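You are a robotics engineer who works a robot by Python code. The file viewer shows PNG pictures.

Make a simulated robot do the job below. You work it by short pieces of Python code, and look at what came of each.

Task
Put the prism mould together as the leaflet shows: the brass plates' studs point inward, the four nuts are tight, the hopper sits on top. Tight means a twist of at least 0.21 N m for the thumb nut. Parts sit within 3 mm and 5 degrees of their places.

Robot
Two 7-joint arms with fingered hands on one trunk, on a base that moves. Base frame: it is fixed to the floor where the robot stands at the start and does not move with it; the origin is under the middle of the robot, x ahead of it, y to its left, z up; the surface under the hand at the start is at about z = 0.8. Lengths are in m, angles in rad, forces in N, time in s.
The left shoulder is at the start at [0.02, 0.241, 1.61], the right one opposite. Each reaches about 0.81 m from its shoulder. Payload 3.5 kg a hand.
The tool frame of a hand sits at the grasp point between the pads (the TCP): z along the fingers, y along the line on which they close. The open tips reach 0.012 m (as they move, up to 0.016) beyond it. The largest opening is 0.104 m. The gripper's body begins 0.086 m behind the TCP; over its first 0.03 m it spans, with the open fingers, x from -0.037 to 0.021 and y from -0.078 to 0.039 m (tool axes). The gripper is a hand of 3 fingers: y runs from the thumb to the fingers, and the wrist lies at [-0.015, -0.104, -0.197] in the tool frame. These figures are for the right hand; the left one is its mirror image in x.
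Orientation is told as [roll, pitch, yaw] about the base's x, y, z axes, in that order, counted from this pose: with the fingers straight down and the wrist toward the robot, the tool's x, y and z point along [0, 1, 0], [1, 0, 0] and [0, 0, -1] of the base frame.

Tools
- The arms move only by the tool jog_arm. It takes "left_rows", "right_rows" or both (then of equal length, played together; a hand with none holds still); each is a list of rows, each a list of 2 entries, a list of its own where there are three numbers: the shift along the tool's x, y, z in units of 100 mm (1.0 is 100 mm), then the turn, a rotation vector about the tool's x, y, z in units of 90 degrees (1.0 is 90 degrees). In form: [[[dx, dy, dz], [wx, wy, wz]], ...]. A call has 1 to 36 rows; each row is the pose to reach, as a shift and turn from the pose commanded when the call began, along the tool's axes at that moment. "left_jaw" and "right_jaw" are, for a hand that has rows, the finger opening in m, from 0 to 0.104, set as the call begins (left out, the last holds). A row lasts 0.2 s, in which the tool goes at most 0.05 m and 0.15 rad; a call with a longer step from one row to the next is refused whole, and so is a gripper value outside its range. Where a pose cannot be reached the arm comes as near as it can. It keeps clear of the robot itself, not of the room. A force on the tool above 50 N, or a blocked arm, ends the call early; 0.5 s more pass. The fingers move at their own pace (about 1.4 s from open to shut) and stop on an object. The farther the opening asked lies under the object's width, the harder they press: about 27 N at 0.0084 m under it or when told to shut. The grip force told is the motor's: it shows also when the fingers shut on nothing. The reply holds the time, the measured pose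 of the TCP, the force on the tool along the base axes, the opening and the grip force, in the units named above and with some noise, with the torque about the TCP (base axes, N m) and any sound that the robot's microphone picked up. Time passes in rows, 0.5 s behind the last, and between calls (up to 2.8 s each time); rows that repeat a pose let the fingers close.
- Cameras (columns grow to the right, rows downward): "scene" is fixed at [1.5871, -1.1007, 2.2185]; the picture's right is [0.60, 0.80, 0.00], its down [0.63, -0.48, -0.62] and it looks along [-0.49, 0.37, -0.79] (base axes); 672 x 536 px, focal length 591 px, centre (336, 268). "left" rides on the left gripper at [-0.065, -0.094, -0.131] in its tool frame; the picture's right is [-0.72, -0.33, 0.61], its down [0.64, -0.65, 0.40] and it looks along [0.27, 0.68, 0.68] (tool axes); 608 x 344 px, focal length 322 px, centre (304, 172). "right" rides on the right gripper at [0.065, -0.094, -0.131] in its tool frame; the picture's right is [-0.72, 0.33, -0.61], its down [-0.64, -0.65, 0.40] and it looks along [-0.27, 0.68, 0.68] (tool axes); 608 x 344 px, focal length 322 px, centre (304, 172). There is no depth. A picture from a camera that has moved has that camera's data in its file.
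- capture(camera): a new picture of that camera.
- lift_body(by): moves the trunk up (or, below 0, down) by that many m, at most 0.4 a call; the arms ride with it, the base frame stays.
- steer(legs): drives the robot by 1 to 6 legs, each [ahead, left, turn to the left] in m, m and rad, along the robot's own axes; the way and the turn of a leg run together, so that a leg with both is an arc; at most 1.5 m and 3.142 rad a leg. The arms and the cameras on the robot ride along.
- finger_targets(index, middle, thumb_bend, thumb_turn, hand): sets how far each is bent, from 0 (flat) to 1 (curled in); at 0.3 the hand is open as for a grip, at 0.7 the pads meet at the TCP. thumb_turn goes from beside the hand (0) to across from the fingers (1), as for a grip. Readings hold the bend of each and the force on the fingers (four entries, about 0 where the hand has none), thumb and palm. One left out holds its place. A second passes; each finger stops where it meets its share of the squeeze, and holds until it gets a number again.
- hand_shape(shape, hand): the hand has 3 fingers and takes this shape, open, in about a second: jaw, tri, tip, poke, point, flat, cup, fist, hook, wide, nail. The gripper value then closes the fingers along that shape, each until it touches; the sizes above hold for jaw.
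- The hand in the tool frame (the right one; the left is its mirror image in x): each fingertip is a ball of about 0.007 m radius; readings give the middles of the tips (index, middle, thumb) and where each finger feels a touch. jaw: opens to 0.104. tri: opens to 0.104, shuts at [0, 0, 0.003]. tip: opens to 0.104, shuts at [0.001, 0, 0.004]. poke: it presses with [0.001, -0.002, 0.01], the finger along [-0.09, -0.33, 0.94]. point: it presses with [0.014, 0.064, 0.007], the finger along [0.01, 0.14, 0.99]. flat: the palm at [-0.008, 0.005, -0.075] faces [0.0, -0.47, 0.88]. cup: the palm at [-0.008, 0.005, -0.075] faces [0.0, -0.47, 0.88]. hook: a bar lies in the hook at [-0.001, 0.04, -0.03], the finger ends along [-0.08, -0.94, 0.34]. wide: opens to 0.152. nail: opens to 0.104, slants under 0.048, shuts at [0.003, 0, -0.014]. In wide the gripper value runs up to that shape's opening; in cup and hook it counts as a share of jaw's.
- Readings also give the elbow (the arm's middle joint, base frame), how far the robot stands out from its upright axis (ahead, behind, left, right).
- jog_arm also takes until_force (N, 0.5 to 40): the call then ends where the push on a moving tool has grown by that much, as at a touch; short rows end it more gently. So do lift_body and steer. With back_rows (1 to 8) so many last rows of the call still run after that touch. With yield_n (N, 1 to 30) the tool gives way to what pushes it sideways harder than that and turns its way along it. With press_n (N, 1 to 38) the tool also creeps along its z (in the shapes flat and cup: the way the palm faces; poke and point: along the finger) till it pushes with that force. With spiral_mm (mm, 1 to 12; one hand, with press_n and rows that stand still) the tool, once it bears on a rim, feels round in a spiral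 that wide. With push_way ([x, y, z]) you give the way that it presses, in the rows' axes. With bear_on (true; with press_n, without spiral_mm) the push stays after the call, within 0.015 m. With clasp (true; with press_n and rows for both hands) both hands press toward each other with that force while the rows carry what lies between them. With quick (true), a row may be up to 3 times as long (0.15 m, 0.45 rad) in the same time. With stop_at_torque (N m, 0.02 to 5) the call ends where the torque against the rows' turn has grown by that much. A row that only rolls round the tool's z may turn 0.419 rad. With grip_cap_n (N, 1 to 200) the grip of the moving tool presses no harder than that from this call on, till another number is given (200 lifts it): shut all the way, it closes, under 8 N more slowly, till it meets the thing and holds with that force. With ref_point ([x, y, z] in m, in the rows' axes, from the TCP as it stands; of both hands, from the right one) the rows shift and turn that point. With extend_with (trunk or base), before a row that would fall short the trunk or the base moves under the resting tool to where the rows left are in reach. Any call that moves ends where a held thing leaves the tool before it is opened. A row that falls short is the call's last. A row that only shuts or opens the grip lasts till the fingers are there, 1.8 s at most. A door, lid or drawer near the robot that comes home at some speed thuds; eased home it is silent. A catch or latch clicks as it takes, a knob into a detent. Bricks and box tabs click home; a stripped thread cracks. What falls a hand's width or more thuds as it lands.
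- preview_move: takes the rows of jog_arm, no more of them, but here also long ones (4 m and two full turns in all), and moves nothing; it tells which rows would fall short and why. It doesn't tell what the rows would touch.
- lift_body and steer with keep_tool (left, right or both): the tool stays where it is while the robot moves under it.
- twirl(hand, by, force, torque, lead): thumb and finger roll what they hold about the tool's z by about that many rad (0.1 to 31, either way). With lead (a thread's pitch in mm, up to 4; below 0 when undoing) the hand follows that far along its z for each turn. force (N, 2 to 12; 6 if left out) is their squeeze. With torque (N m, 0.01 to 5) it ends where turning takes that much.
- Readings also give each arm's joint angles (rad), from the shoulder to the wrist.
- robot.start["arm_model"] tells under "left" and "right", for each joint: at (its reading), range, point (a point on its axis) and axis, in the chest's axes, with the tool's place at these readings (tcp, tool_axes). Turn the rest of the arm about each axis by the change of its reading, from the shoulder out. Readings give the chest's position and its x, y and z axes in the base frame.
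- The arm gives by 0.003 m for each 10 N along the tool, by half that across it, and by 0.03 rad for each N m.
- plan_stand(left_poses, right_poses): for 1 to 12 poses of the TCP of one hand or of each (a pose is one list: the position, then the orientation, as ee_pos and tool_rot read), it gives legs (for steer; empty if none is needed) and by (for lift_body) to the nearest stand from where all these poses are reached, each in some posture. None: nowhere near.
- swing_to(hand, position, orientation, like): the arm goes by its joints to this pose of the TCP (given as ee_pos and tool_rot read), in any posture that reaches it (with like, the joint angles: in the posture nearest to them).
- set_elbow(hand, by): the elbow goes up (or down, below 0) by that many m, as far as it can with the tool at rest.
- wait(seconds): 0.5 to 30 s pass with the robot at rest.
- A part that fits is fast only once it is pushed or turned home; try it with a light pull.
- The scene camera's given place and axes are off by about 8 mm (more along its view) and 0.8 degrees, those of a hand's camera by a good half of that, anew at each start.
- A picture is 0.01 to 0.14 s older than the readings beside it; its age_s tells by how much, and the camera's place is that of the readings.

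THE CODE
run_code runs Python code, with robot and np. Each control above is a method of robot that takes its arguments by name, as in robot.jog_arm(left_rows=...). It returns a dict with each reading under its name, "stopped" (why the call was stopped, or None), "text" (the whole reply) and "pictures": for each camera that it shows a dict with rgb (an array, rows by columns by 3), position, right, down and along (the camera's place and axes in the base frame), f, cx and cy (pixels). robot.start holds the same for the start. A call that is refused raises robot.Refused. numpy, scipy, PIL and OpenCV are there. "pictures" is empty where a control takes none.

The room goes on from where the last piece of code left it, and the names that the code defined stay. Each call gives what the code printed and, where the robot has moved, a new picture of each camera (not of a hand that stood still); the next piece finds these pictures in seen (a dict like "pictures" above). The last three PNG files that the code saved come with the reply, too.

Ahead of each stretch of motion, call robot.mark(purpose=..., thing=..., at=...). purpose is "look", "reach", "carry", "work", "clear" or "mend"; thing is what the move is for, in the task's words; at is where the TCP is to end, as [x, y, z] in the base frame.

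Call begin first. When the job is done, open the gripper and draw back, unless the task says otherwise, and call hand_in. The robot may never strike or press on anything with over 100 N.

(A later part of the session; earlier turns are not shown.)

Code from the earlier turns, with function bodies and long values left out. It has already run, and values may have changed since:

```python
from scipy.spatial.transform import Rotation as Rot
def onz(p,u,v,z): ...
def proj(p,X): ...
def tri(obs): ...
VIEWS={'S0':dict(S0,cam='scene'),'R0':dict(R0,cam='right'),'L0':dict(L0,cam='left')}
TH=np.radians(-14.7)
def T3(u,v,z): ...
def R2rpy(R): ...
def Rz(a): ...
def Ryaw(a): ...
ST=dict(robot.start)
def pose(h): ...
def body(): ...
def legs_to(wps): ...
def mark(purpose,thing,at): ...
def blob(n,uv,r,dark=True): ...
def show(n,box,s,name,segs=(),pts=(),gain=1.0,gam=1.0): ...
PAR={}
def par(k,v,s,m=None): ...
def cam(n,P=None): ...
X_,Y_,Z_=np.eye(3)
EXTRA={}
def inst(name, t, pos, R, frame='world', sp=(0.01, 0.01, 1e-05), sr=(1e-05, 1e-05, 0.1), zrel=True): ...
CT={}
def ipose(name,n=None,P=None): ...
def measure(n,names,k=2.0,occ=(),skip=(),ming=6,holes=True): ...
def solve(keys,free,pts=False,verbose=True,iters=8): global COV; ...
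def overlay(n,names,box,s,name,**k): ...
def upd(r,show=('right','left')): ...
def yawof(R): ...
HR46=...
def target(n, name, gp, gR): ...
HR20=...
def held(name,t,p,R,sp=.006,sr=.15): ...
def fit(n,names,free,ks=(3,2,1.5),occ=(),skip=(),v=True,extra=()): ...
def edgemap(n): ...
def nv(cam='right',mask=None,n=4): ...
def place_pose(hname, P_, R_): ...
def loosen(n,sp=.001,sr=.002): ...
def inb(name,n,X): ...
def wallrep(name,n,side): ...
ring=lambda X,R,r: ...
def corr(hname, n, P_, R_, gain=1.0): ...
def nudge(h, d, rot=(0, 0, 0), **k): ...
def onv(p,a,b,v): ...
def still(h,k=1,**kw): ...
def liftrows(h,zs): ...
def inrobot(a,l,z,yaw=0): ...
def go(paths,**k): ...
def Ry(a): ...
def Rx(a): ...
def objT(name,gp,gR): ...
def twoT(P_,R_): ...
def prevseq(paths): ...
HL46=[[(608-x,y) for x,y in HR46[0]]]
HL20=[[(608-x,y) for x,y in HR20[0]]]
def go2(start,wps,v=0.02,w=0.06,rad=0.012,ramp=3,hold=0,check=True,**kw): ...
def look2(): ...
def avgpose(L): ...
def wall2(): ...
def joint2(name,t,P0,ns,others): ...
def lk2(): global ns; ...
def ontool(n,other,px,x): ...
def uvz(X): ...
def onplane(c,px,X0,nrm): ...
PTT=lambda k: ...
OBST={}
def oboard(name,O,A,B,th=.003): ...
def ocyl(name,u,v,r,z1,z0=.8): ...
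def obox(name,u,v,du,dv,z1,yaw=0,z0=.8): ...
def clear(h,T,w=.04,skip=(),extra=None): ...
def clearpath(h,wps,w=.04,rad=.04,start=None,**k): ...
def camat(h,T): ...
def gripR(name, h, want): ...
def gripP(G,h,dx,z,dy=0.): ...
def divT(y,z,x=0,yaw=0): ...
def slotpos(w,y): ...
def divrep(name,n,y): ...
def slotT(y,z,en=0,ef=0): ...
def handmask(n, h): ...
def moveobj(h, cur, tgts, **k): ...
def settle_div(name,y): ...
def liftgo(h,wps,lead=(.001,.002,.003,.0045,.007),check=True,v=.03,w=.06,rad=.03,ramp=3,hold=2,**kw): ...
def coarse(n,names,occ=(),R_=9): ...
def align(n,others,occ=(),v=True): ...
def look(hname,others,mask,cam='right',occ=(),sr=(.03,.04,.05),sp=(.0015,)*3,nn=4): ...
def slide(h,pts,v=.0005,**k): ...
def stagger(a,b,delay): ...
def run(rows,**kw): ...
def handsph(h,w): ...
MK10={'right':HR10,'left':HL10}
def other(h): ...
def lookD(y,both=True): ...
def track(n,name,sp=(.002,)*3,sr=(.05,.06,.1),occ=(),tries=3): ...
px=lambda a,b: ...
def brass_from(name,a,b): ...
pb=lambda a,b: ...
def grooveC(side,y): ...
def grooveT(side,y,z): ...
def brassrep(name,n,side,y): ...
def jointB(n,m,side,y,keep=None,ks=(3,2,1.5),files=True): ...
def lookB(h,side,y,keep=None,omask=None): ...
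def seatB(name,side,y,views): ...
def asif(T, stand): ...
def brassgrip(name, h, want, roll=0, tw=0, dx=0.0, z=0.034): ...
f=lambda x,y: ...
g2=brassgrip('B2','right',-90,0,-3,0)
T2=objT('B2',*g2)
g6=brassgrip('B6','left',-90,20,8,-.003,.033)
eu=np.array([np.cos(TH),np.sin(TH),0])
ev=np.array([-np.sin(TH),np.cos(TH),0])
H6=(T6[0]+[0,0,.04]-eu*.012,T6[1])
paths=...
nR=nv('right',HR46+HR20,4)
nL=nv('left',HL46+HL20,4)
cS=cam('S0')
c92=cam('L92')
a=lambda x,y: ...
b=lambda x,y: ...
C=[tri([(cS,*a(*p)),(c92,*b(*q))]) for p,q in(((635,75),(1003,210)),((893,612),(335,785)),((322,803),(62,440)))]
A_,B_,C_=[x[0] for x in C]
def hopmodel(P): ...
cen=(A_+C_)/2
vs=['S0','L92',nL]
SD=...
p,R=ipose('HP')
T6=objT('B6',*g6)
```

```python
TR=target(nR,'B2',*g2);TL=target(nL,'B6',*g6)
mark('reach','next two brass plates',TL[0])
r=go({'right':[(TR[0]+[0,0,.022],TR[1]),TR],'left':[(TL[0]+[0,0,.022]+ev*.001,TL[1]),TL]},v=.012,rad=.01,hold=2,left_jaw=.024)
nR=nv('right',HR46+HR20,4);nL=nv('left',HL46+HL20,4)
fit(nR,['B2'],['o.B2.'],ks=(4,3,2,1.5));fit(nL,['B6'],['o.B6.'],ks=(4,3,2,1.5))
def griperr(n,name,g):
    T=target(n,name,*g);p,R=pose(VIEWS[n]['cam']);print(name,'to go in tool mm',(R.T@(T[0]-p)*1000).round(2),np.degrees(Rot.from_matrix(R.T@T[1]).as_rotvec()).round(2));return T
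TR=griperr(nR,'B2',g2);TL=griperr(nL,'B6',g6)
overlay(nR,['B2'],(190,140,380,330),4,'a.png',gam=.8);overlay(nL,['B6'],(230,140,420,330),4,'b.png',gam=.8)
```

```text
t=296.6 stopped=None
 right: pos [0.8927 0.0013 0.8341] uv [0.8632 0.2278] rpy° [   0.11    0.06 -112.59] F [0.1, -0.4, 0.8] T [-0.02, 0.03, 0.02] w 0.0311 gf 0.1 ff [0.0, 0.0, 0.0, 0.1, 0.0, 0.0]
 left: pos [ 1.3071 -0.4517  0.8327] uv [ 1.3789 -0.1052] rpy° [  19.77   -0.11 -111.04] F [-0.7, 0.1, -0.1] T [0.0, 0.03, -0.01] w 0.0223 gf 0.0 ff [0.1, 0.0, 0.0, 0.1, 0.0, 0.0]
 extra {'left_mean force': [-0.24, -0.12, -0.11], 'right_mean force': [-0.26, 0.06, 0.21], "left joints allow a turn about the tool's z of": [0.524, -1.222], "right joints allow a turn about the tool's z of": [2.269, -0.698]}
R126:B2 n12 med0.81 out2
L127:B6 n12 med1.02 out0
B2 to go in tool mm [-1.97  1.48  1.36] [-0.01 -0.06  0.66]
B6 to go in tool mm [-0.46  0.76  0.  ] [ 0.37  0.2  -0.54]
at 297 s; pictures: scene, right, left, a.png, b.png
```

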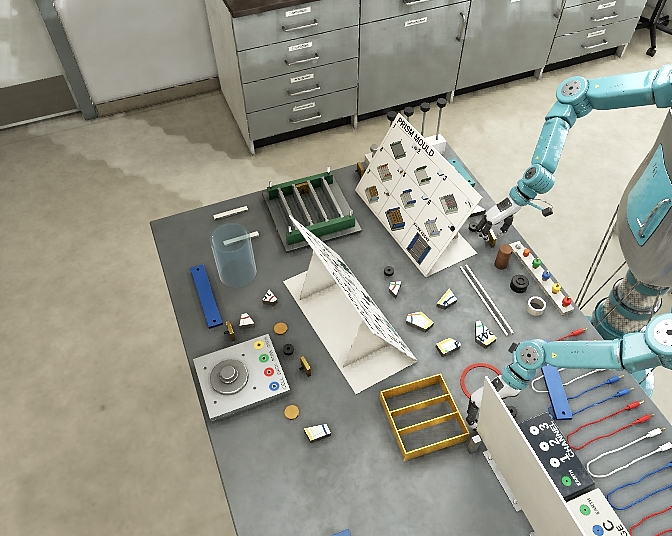

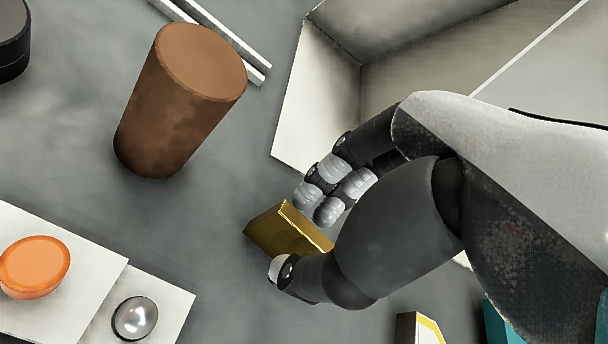

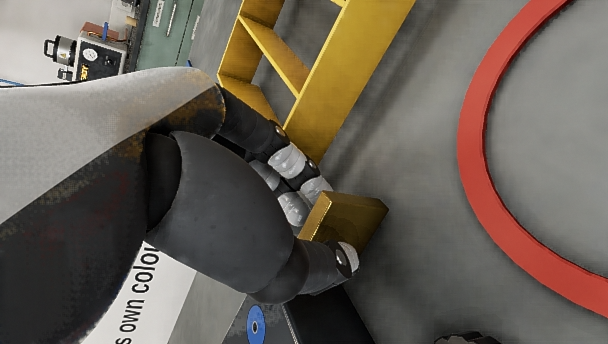

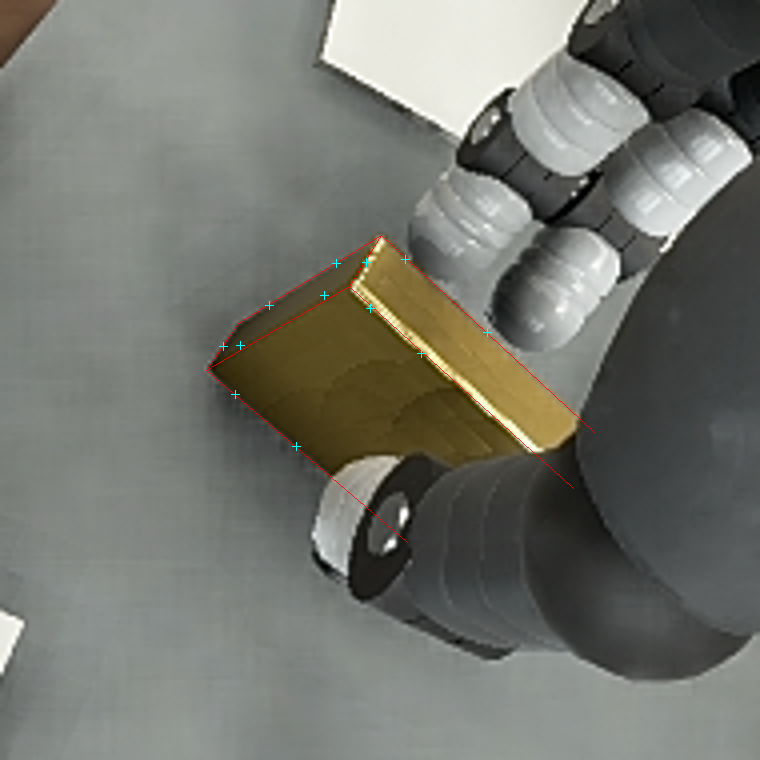

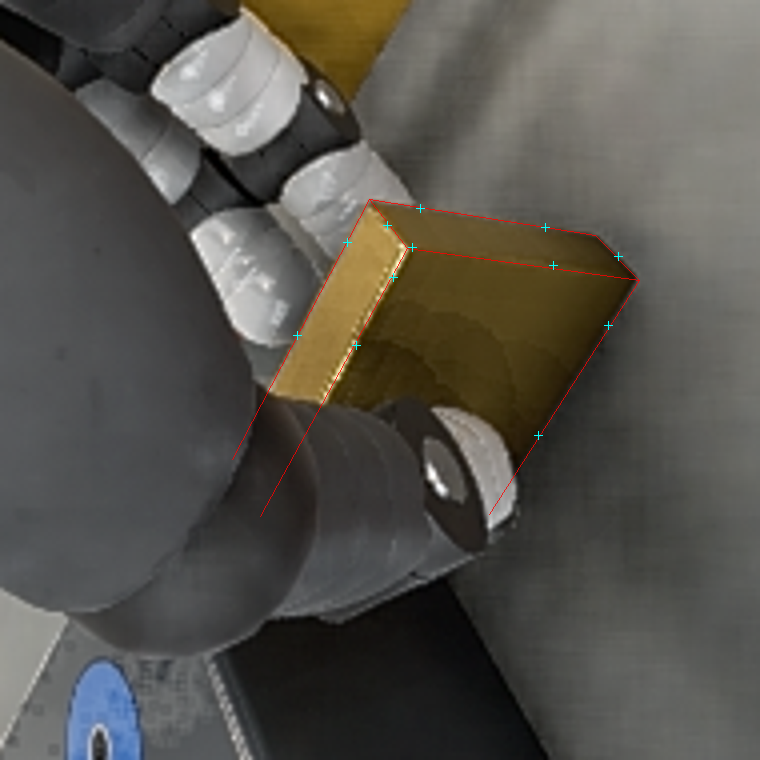

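```python
pl,Rl=pose('left');TL=(pl+Rl@np.array([0,-.0005,.0005]),Rl)
r=go({'right':[(TR[0]+[0,0,.0005],TR[1])],'left':[TL]},v=.002,w=.02,ramp=1,hold=5,right_jaw=0,left_jaw=0,grip_cap_n=13,check=False)
assert ST['left_finger forces'][4]>4 and ST['right_finger forces'][4]>3
zs=(.001,.003,.007,.013,.02,.025)
mark('carry','two brass plates',pose('left')[0]+[0,0,.025])
r=run({'right_rows':liftrows('right',zs),'left_rows':liftrows('left',zs)})
def inv(g):return -g[1].T@g[0],g[1].T
def holdB(h,g,f):
    q=nv(h,MK10[h],4);hb='hB'+h[0];held(hb,'brass',*inv(g),sp=.002,sr=.06);track(q,hb,(.001,)*3,(.03,.03,.05),tries=2)
    c_=proj(cam(q),ipose(hb,q)[0]+[0,0,.02]);overlay(q,[hb],(c_[0]-60,c_[1]-60,c_[0]+60,c_[1]+60),7,f,gam=.8);return q
kR=holdB('right',g2,'a.png');kL=holdB('left',g6,'b.png')
```

```text
t=298.6 stopped=None
 right: pos [0.8893 0.0008 0.8347] uv [0.86   0.2264] rpy° [   0.11    0.17 -113.04] F [-0.4, 0.0, 0.2] T [-0.03, 0.02, 0.03] w 0.0051 gf 13.7 ff [7.6, 4.7, 0.0, 0.0, 11.6, 0.1]
 left: pos [ 1.3084 -0.4505  0.8324] uv [ 1.3799 -0.1037] rpy° [  19.77   -0.11 -111.04] F [-0.5, 0.0, 0.2] T [-0.04, -0.02, 0.01] w 0.0024 gf 13.0 ff [10.8, 4.2, 0.0, 0.0, 14.1, 0.0]
 extra {'left_mean force': [-0.36, -0.28, 0.04], 'left_touch': [[-0.0067, 0.0033, 0.0048], [0.0115, 0.0033, 0.004], [0.001, -0.0059, 0.0032]], 'right_mean force': [-0.15, -0.53, 0.34], 'right_touch': [[0.006, 0.0021, 0.0038], [-0.0108, 0.0004, 0.0039], [0.0002, -0.0083, 0.0034]], "left joints allow a turn about the tool's z of": [0.524, -1.222], "right joints allow a turn about the tool's z of": [2.094, -0.698]}
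t=300.2 stopped=None
 right: pos [0.889  0.0002 0.8596] uv [0.8599 0.2258] rpy° [   0.11    0.17 -113.04] F [-0.4, -0.2, -0.8] T [0.01, 0.05, 0.01] w 0.005 gf 13.0 ff [7.2, 4.3, 0.0, 0.0, 11.6, 0.0]
 left: pos [ 1.308  -0.4514  0.8567] uv [ 1.3797 -0.1047] rpy° [  19.77   -0.11 -111.04] F [0.9, 1.5, -2.4] T [-0.02, 0.0, -0.02] w 0.0033 gf 12.6 ff [11.1, 4.2, 0.1, 0.1, 13.8, 0.0]
 extra {'left_touch': [[-0.0052, 0.0049, 0.0046], [0.0105, 0.003, 0.0037], [-0.0008, -0.0065, 0.0038]], 'right_touch': [[0.0062, 0.0026, 0.0041], [-0.0114, 0.0007, 0.0039], [-0.0005, -0.0081, 0.0034]], "left joints allow a turn about the tool's z of": [0.524, -1.396], "right joints allow a turn about the tool's z of": [2.269, -0.698]}
R128 score 0.027 n13 good 13 med 0.61 hBr in tool mm [ 0.18 -3.08 33.61] rot° about tool axes [0.64 0.23 1.01]
L129 score 0.028 n12 good 12 med 0.49 hBl in tool mm [-6.27 -0.76 31.96] rot° about tool axes [-0.95  1.01  4.65]
at 300 s; pictures: scene, right, left, a.png, b.png
```

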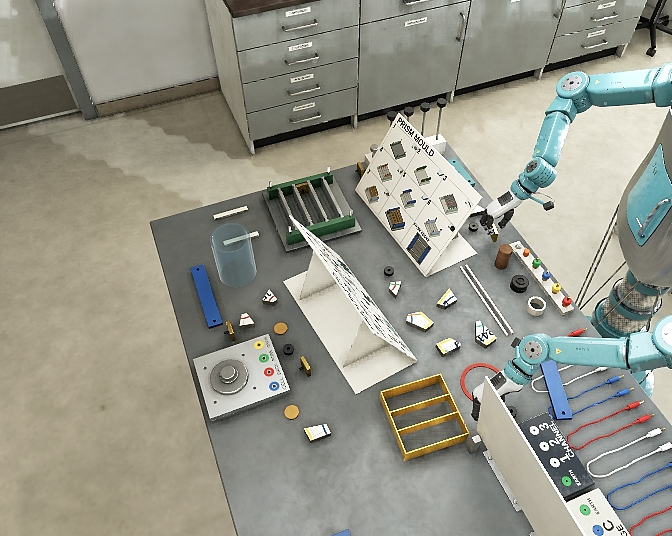

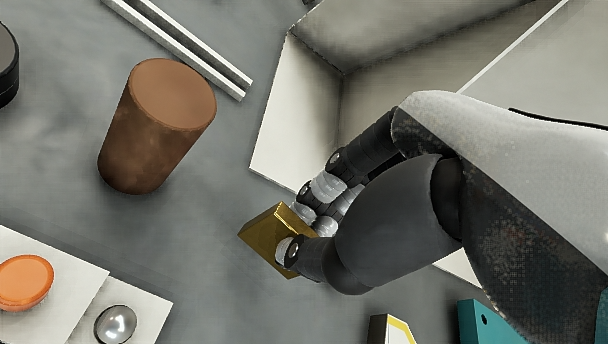

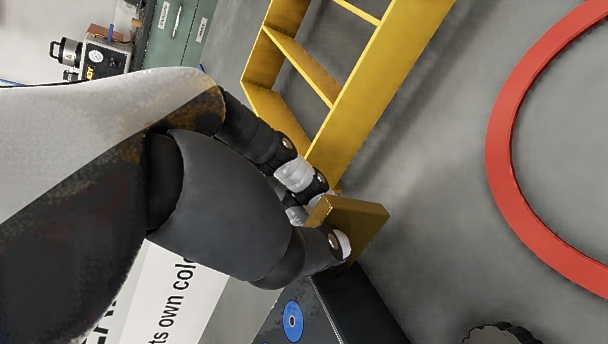

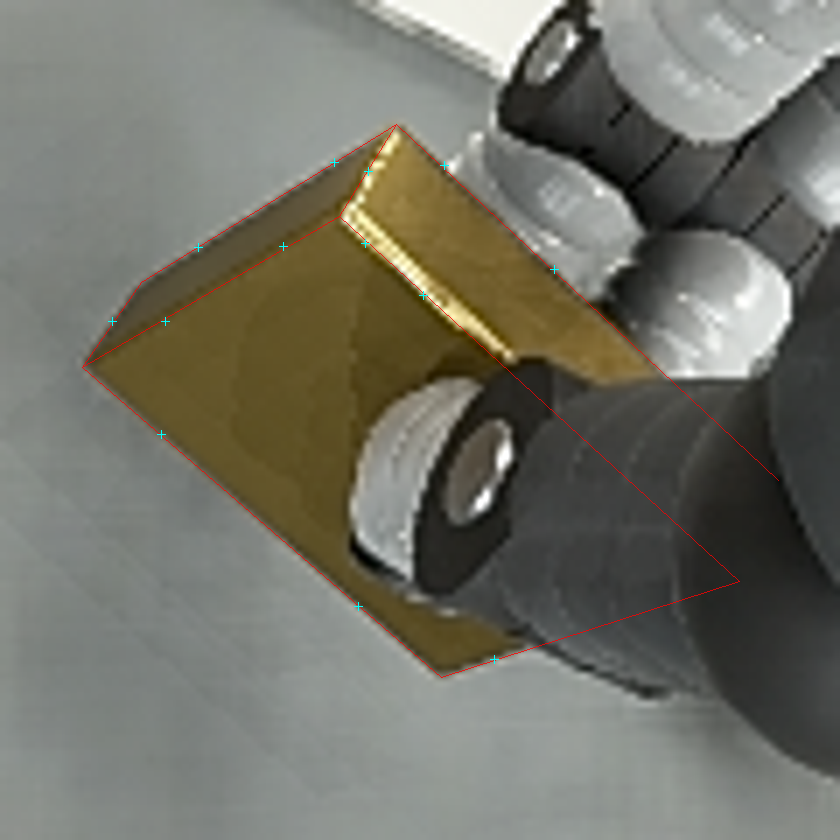

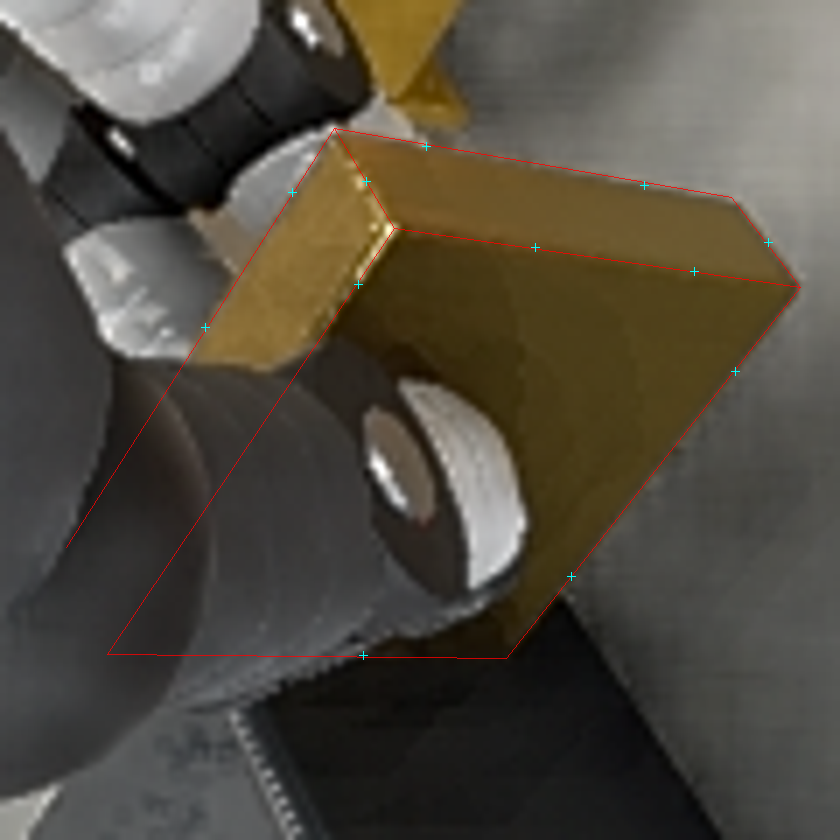

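```python
def home(u=.085,v=-.24,side='left'):
    L=legs_to([(0.373,0.66,-90),(0.045,0.33,0)] if side=='left' else [(0.373,-1.08,90),(0.045,-0.75,0)])
    r=upd(robot.steer(legs=L),[]);assert not r['stopped'],r['text']
    r=upd(robot.steer(legs=legs_to([(u,v,0)])));body();return r
DR={'right':inrobot(.44,-.21,1.14),'left':inrobot(.44,.21,1.14)};DR['left']=(DR['left'][0],DR['left'][1]@Ry(20))
pl,Rl=pose('left');pr,Rr=pose('right')
paths={'left':[(pl+[0,0,.07]-eu*.025+ev*.02,Rl),DR['left']],'right':[(pr+[0,0,.09]+ev*.015,Rr),DR['right']]}
BS=np.array([[-.012,0,.024,.013],[.012,0,.024,.013],[-.012,0,.005,.012],[.012,0,.005,.012]])
for h in paths:print(clearpath(h,paths[h],.01,rad=.06,extra=BS))
mark('carry','two brass plates',T3(.53,-.03,1.14))
r=go(paths,v=.035,w=.1,rad=.06,ramp=3)
assert ST['left_finger forces'][4]>6 and ST['right_finger forces'][4]>6
r=home()
```

```text
[(0.004, 'darkbox', 21), (0.0122, 'board3', 3), (0.0266, 'boardpost', 3), (0.0974, 'hopper', 20)]
[(0.0352, 'termbar', 21), (0.0457, 'brown', 21), (0.0544, 'gus1', 5), (0.0851, 'leaf1', 8)]
t=303.9 stopped=None
 left: pos [ 1.1083 -0.1727  1.1397] uv [1.1158 0.1142] rpy° [  20.23    0.17 -134.7 ] F [0.3, 0.5, -0.8] T [0.04, 0.0, 0.0] w 0.0021 gf 13.0 ff [10.4, 3.2, 0.0, 0.0, 13.0, 0.1]
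 right: pos [0.8116 0.1234 1.1422] uv [0.7537 0.3253] rpy° [  -0.46   -0.23 -134.76] F [-0.9, 0.6, -0.8] T [0.0, 0.03, -0.01] w 0.0054 gf 12.8 ff [7.2, 5.2, 0.0, 0.0, 12.1, 0.0]
 extra {'left_touch': [[-0.0069, 0.0041, 0.0048], [0.0113, 0.0028, 0.004], [0.0001, -0.0077, 0.0038]], 'right_touch': [[0.0069, 0.003, 0.0042], [-0.0113, 0.0019, 0.004], [0.0, -0.0082, 0.0028]], "left joints allow a turn about the tool's z of": [4.014, -2.094], "right joints allow a turn about the tool's z of": [2.269, -4.014]}
t=311.9 stopped=None
 extra {'left_touch': [[-0.0041, 0.0048, 0.0065], [0.0103, 0.0035, 0.0041], [0.001, -0.0071, 0.0035]], 'right_touch': [[0.0072, 0.0031, 0.0039], [-0.0102, 0.0012, 0.003], [-0.0002, -0.0077, 0.0032]], 'cut short': 'leg 2'}
t=315.2 stopped=None
 right: pos [ 0.3989 -0.5582  1.1401] uv [ 0.5275 -0.4387] rpy° [ -0.17  -0.17 -13.92] F [0.8, -0.4, -1.8] T [-0.03, -0.02, 0.01] w 0.0049 gf 13.3 ff [6.4, 5.4, 0.0, 0.0, 11.8, 0.0]
 left: pos [ 0.503  -0.1501  1.1394] uv [ 0.5246 -0.0175] rpy° [ 19.88   0.17 -13.98] F [-0.1, 0.4, -1.8] T [-0.05, 0.0, 0.0] w 0.0021 gf 12.7 ff [12.3, 2.5, 0.0, 0.0, 12.6, 0.0]
 extra {'left_touch': [[-0.0033, 0.0046, 0.0064], [0.0103, 0.0033, 0.004], [0.0004, -0.0067, 0.0042]], 'right_touch': [[0.0071, 0.0031, 0.0034], [-0.011, 0.0006, 0.0035], [0.0011, -0.0079, 0.0027]]}
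base uv [ 0.0873 -0.228 ] hd -14.21 chest [ 0.1139 -0.2334] 1.2899 [[0.9673, -0.2437, -0.0703], [0.2442, 0.9697, -0.0007], [0.0683, -0.0165, 0.9975]] out [0.488, 0.24, 0.494, 0.544] trunk [-0.384, 0.37]
  right q [1.698, 1.016, -1.445, 2.293, 1.089, -1.491, 1.276] elbow [ 0.3194 -0.7142] 1.3046
  left q [1.627, 0.761, -1.393, 2.241, 0.953, -1.902, 1.196] elbow [0.3678 0.1981] 1.2905
at 315 s; pictures: scene, right, left
```

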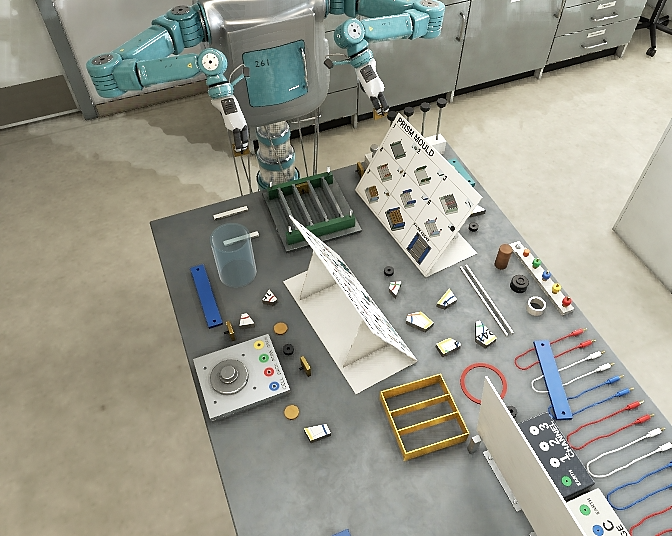

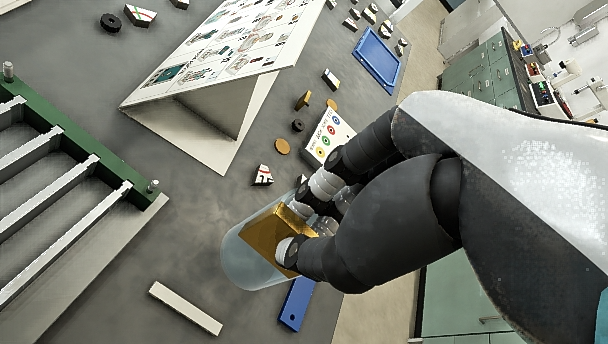

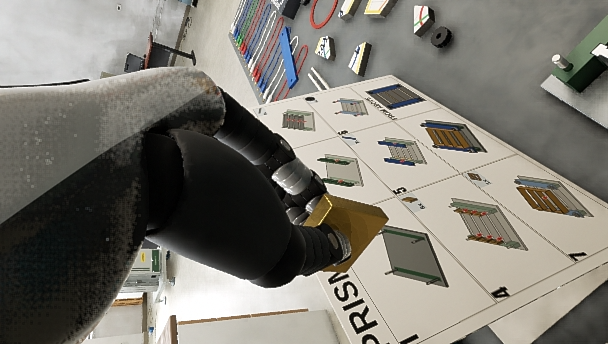

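```python
def retrack(h,f):
    q=nv(h,MK10[h],4);hb='hB'+h[0];p,R=ipose(hb);held(hb,'brass',p,R,sp=.002,sr=.08);track(q,hb,(.001,)*3,(.03,.04,.06),tries=3)
    c_=proj(cam(q),ipose(hb,q)[0]+[0,0,.02]);overlay(q,[hb],(c_[0]-60,c_[1]-60,c_[0]+60,c_[1]+60),7,f,gam=.8);return q
kR=retrack('right','a.png');kL=retrack('left','b.png')
def seeat(h,T,X):
    t,Rc=CT[h];o=T[0]+T[1]@t;A=T[1]@Rc;d=(np.array(X)-o)@A;return np.round([304+322*d[0]/d[2],172+322*d[1]/d[2],d[2]*1000])
Tb=place_pose('hBl',*grooveT(-1,.05,.047));print(uvz(Tb[0]),np.degrees(R2rpy(Tb[1]))-[0,0,np.degrees(TH)])
Xg=grooveT(-1,.05,.055)[0]
for yaw in(30,45,60):
    for u,v,z in((.46,-.39,.93),(.48,-.37,.91)):
        print(yaw,u,v,z,seeat('right',(T3(u,v,z),Ryaw(TH+np.radians(yaw))),Xg))
prevseq({'left':[Tb,place_pose('hBl',*grooveT(-1,.05,.016))]})
```

```text
R130 score 0.028 n13 good 11 med 0.74 hBr in tool mm [-0.58 -1.63 35.4 ] rot° about tool axes [ 0.91 -0.01  0.63]
L131 score 0.027 n14 good 14 med 0.41 hBl in tool mm [-3.69 -0.94 33.78] rot° about tool axes [ 2.78  2.99 -0.99]
[ 0.4489 -0.2028  0.894 ] [16.0209 -3.0096 -6.8512]
30 0.46 -0.39 0.93 [111.  16. 227.]
30 0.48 -0.37 0.91 [ 95.  15. 196.]
45 0.46 -0.39 0.93 [179.  27. 263.]
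45 0.48 -0.37 0.91 [166.  20. 230.]
60 0.46 -0.39 0.93 [235.  46. 295.]
60 0.48 -0.37 0.91 [223.  36. 261.]
every row is in reach
left fingertips at the last pose, as now bent (base frame): [[0.389, -0.317, 0.858], [0.394, -0.303, 0.863], [0.372, -0.306, 0.86]]
at 315 s; pictures: scene, a.png, b.png
```

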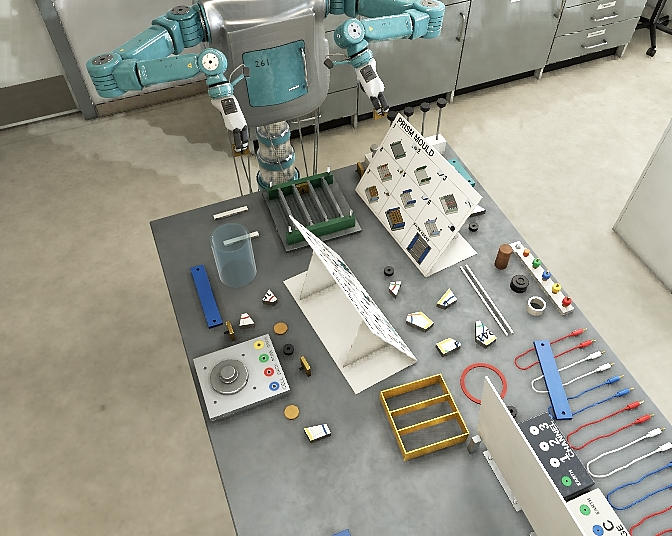

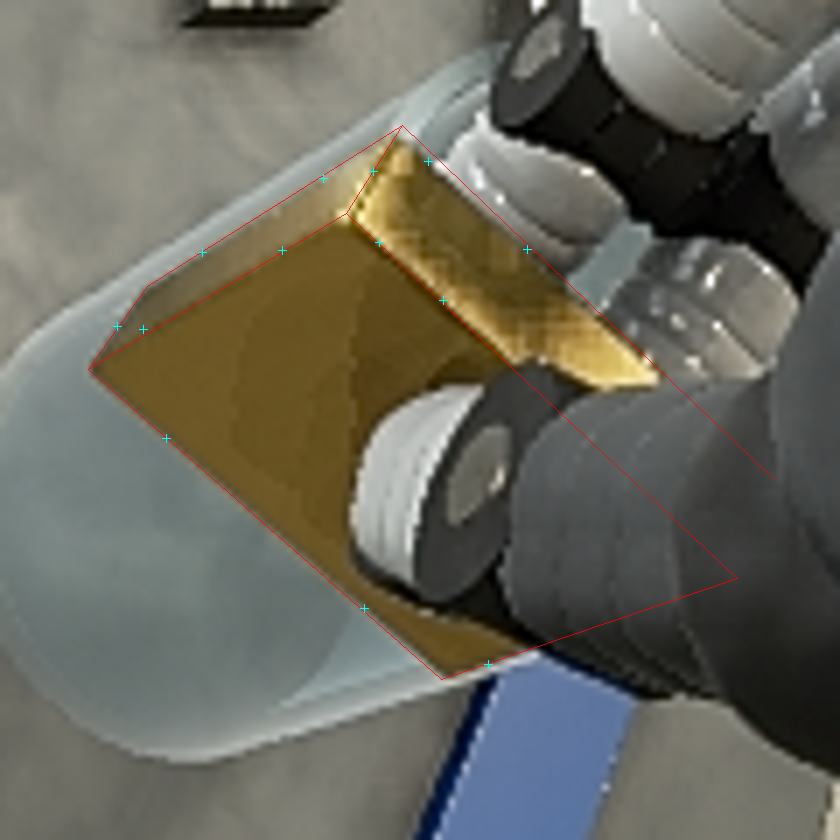

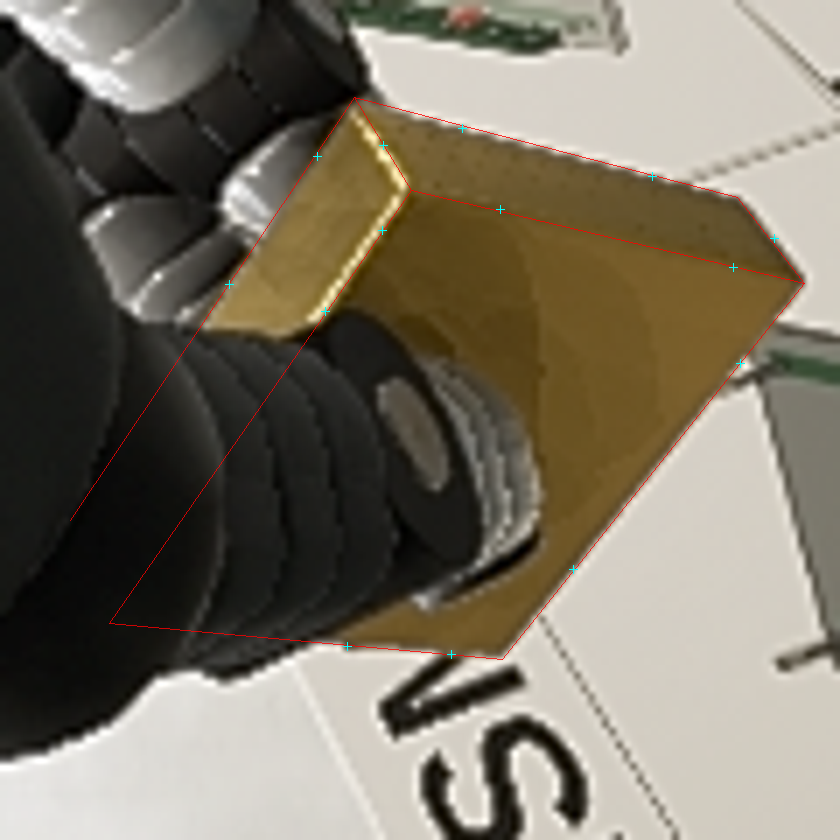

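```python
RV3=(T3(.53,-.385,.935),Ryaw(TH+np.radians(72)));print(seeat('right',RV3,Xg))
paths={'left':[(T3(.47,-.16,1.0),None),(Tb[0]+[0,0,.04],Tb[1]),Tb],'right':[RV3]}
for h in paths:print(clearpath(h,paths[h],.01,rad=.05,extra=BS))
mark('carry','brass plate',Tb[0])
r=go(paths,v=.035,w=.12,rad=.05,ramp=3,hold=2)
BRR=[[(282,195),(230,235),(285,285),(325,235)]]
kL0=kL
n,m=lookB('left',-1,.05,omask=MK10['right']+BRR)
```

```text
[202.  29. 285.]
[(0.0033, 'wall-1', 20), (0.0248, 'post-11', 21), (0.0801, 'leaf1', 21), (0.1183, 'post-1-1', 22)]
[(0.0846, 'post-1-1', 21), (0.0879, 'post1-1', 20), (0.0893, 'wall-1', 21), (0.1238, 'beaker', 20)]
t=318.3 stopped=None
 left: pos [ 0.3807 -0.3115  0.8947] uv [ 0.4473 -0.2047] rpy° [ 16.21  -2.81 -21.72] F [-0.1, 0.4, -1.1] T [-0.02, 0.03, 0.04] w 0.0021 gf 13.1 ff [11.9, 2.6, 0.0, 0.0, 12.6, 0.1]
 right: pos [ 0.4153 -0.5072  0.9344] uv [ 0.5304 -0.3852] rpy° [ 0.11 -0.34 56.89] F [-0.3, 0.0, -1.0] T [0.02, -0.02, 0.03] w 0.0049 gf 12.8 ff [6.4, 5.4, 0.0, 0.1, 11.7, 0.0]
 extra {'left_mean force': [0.26, -0.64, -1.9], 'left_touch': [[-0.0046, 0.005, 0.0058], [0.0109, 0.0031, 0.0043], [0.0009, -0.0068, 0.0041]], 'right_mean force': [0.08, 0.43, -1.45], 'right_touch': [[0.0066, 0.002, 0.0039], [-0.0109, 0.0011, 0.0034], [0.0004, -0.008, 0.0029]], "left joints allow a turn about the tool's z of": [1.396, -1.396], "right joints allow a turn about the tool's z of": [2.967, -2.793]}
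[('L132', 14, 0.99), ('R133', 4, 0.96)] sd mm [0.18, 0.14, 0.22]
 right end: x -2.94 z 49.53 | left end: x -1.27 z 49.24 | y -2.96 (room 1.78) | lean x -0.0 y 0.4 stud 1
in tool [-4.5 -2.1 32. ] [  3.3 -16.6  -2.5]
at 318 s; pictures: scene, right, left, a.png, b.png
```

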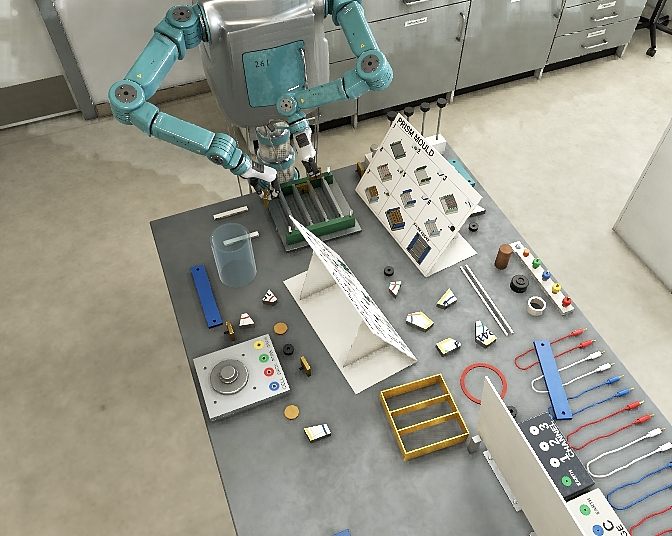

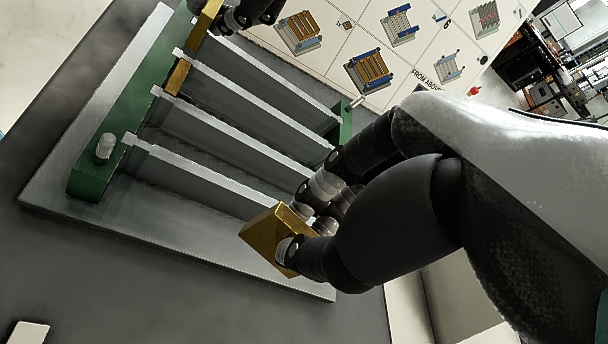

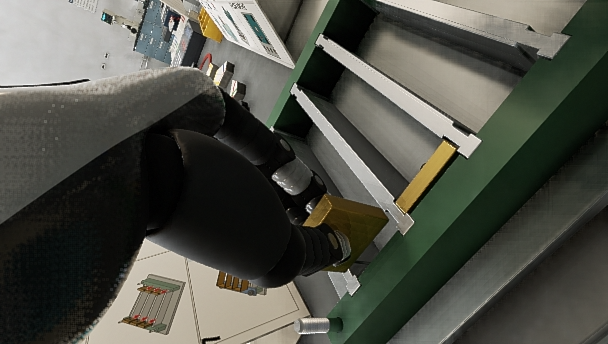

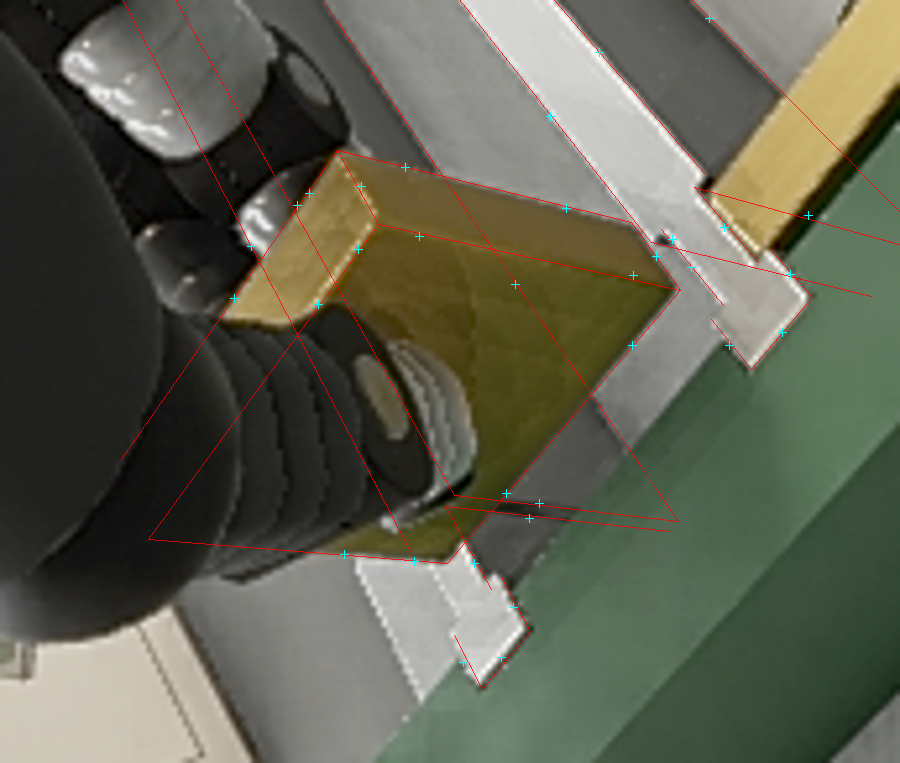

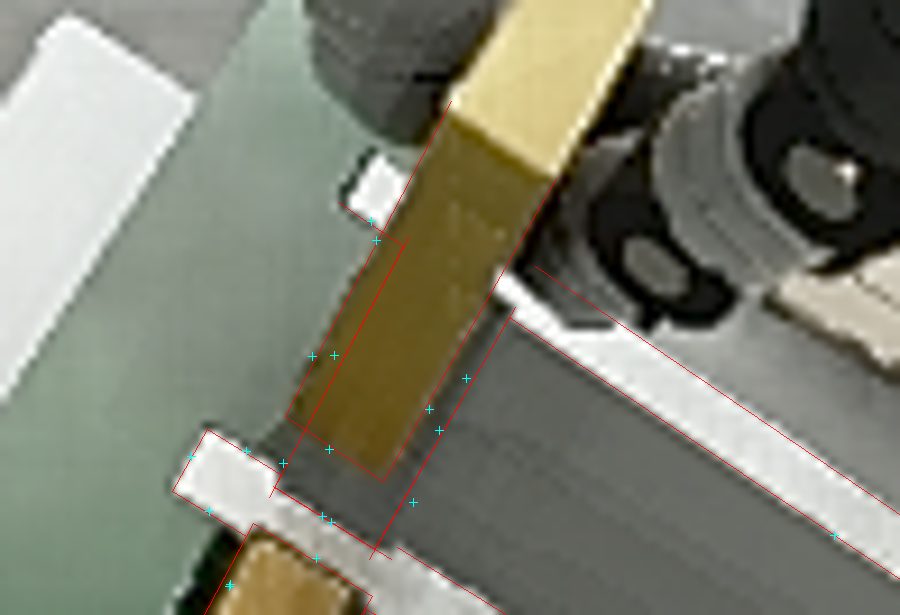

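```python
r=moveobj('left',ipose('JB'),[grooveT(-1,.05,.046),grooveT(-1,.05,.0412)],v=.002,w=.015,rad=.001,ramp=1,hold=1,check=False)
n,m=lookB('left',-1,.05,omask=MK10['right']+BRR)
```

```text
t=320.1 stopped=None
 left: pos [ 0.386  -0.309   0.8861] uv [ 0.4518 -0.2009] rpy° [ 16.44  -2.92 -19.48] F [-0.6, 0.4, -0.9] T [-0.01, 0.01, 0.05] w 0.0021 gf 13.0 ff [12.1, 2.6, 0.0, 0.1, 12.6, 0.0]
 extra {'left_touch': [[-0.0037, 0.0047, 0.0057], [0.0101, 0.0032, 0.0044], [0.0013, -0.0065, 0.0043]], 'right_touch': [[0.0066, 0.0035, 0.0041], [-0.0108, 0.0012, 0.0028], [0.0004, -0.0072, 0.0027]], "left joints allow a turn about the tool's z of": [1.396, -1.396]}
[('L134', 14, 0.88), ('R135', 6, 0.89)] sd mm [0.17, 0.15, 0.2]
 right end: x 0.98 z 40.79 | left end: x 0.95 z 40.80 | y 0.28 (room 1.78) | lean x -0.2 y -0.0 stud 1
in tool [-4.4 -2.1 31.9] [  3.1 -16.4  -2.6]
at 320 s; pictures: scene, left, a.png, b.png
```

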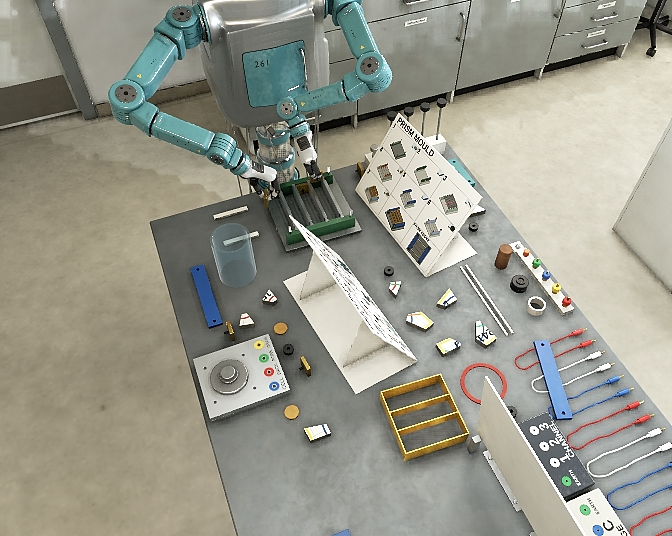

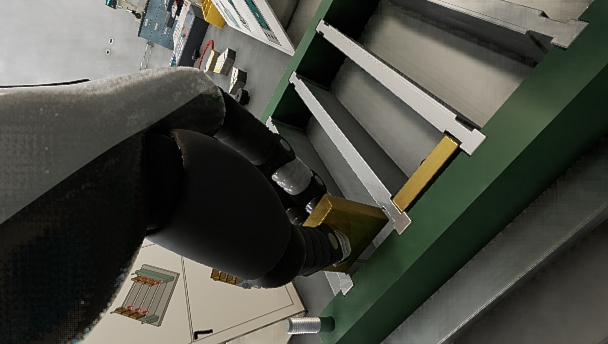

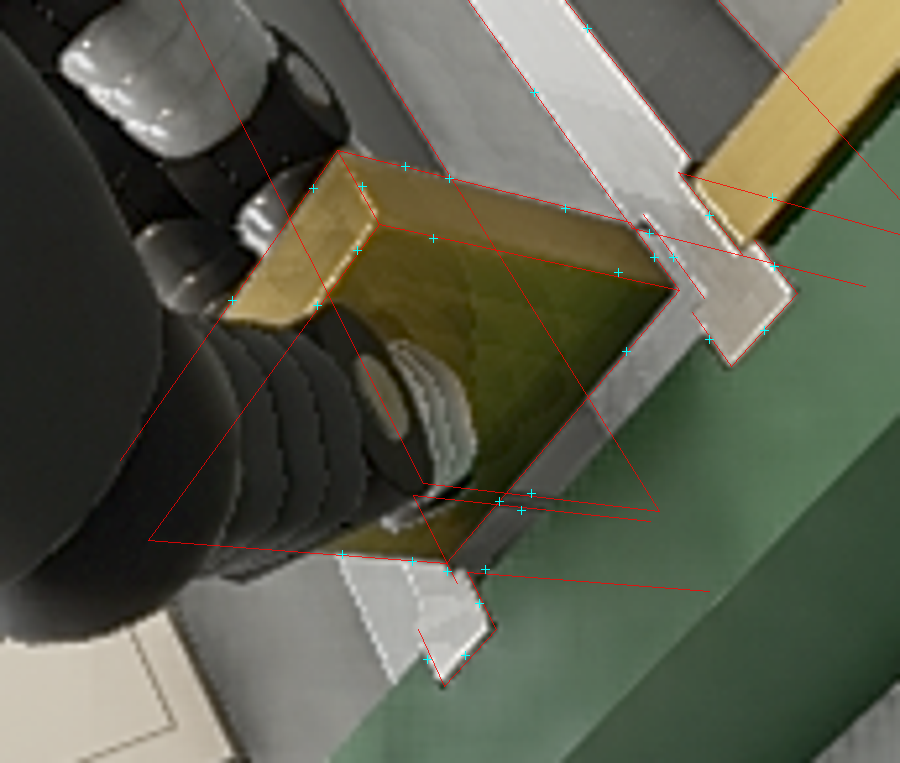

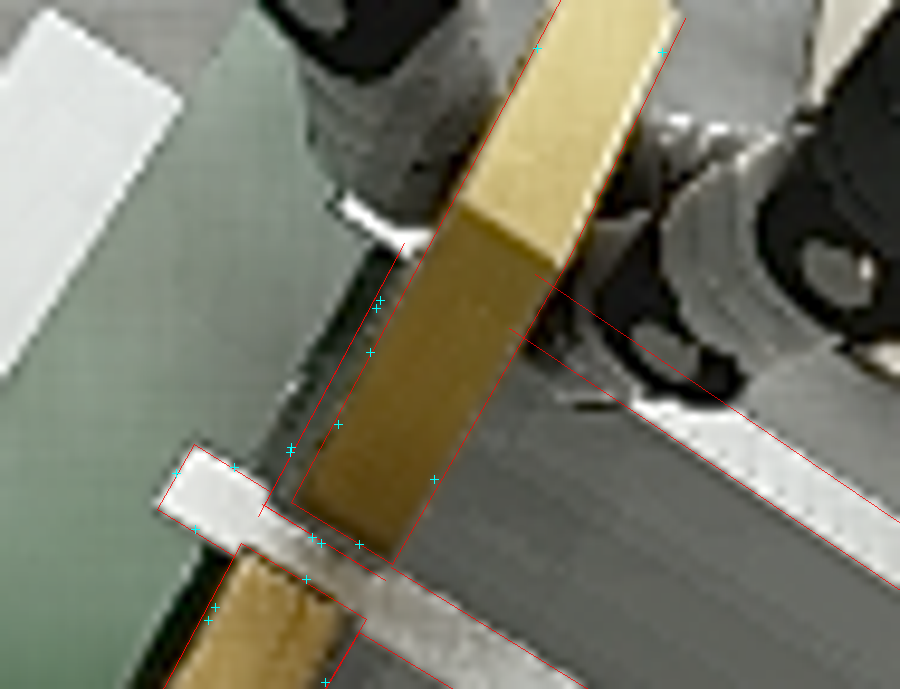

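```python
r=slide('left',[(-.9,-.2,0),(-.9,-.2,-4),(-.9,-.2,-25)],v=.0028,until_force=3)
n,m=lookB('left',-1,.05,omask=MK10['right']+BRR)
```

```text
t=322.5 stopped=stopped in row 9 (left hand): the force on the tool changed by as much as was asked; the commanded pose now lies on the row's line, as far along as the tool got
 left: pos [ 0.3832 -0.3086  0.8678] uv [ 0.449  -0.2013] rpy° [ 16.44  -2.92 -19.48] F [-0.1, 0.3, -1.9] T [-0.03, 0.0, 0.01] w 0.0026 gf 12.7 ff [13.3, 2.1, 0.0, 0.0, 12.0, 0.0]
 extra {'left_touch': [[-0.0041, 0.0054, 0.0062], [0.0107, 0.0034, 0.0042], [0.0006, -0.0057, 0.0033]], 'right_touch': [[0.0074, 0.0028, 0.0029], [-0.0111, 0.0024, 0.004], [-0.0009, -0.0076, 0.0028]], "left joints allow a turn about the tool's z of": [1.396, -1.396], 'stopped in row 9 (left hand)': "the force on the tool changed by as much as was asked; the commanded pose now lies on the row's line, as far along as the tool got"}
[('L136', 11, 0.64), ('R137', 4, 0.29)] sd mm [0.2, 0.26, 0.24]
 right end: x -0.07 z 21.52 | left end: x 0.09 z 22.25 | y 0.62 (room 1.78) | lean x 0.3 y -1.0 stud 1
in tool [-3.7 -2.2 32.1] [  3.7 -15.4  -2.3]
at 323 s; pictures: scene, left, a.png, b.png
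```

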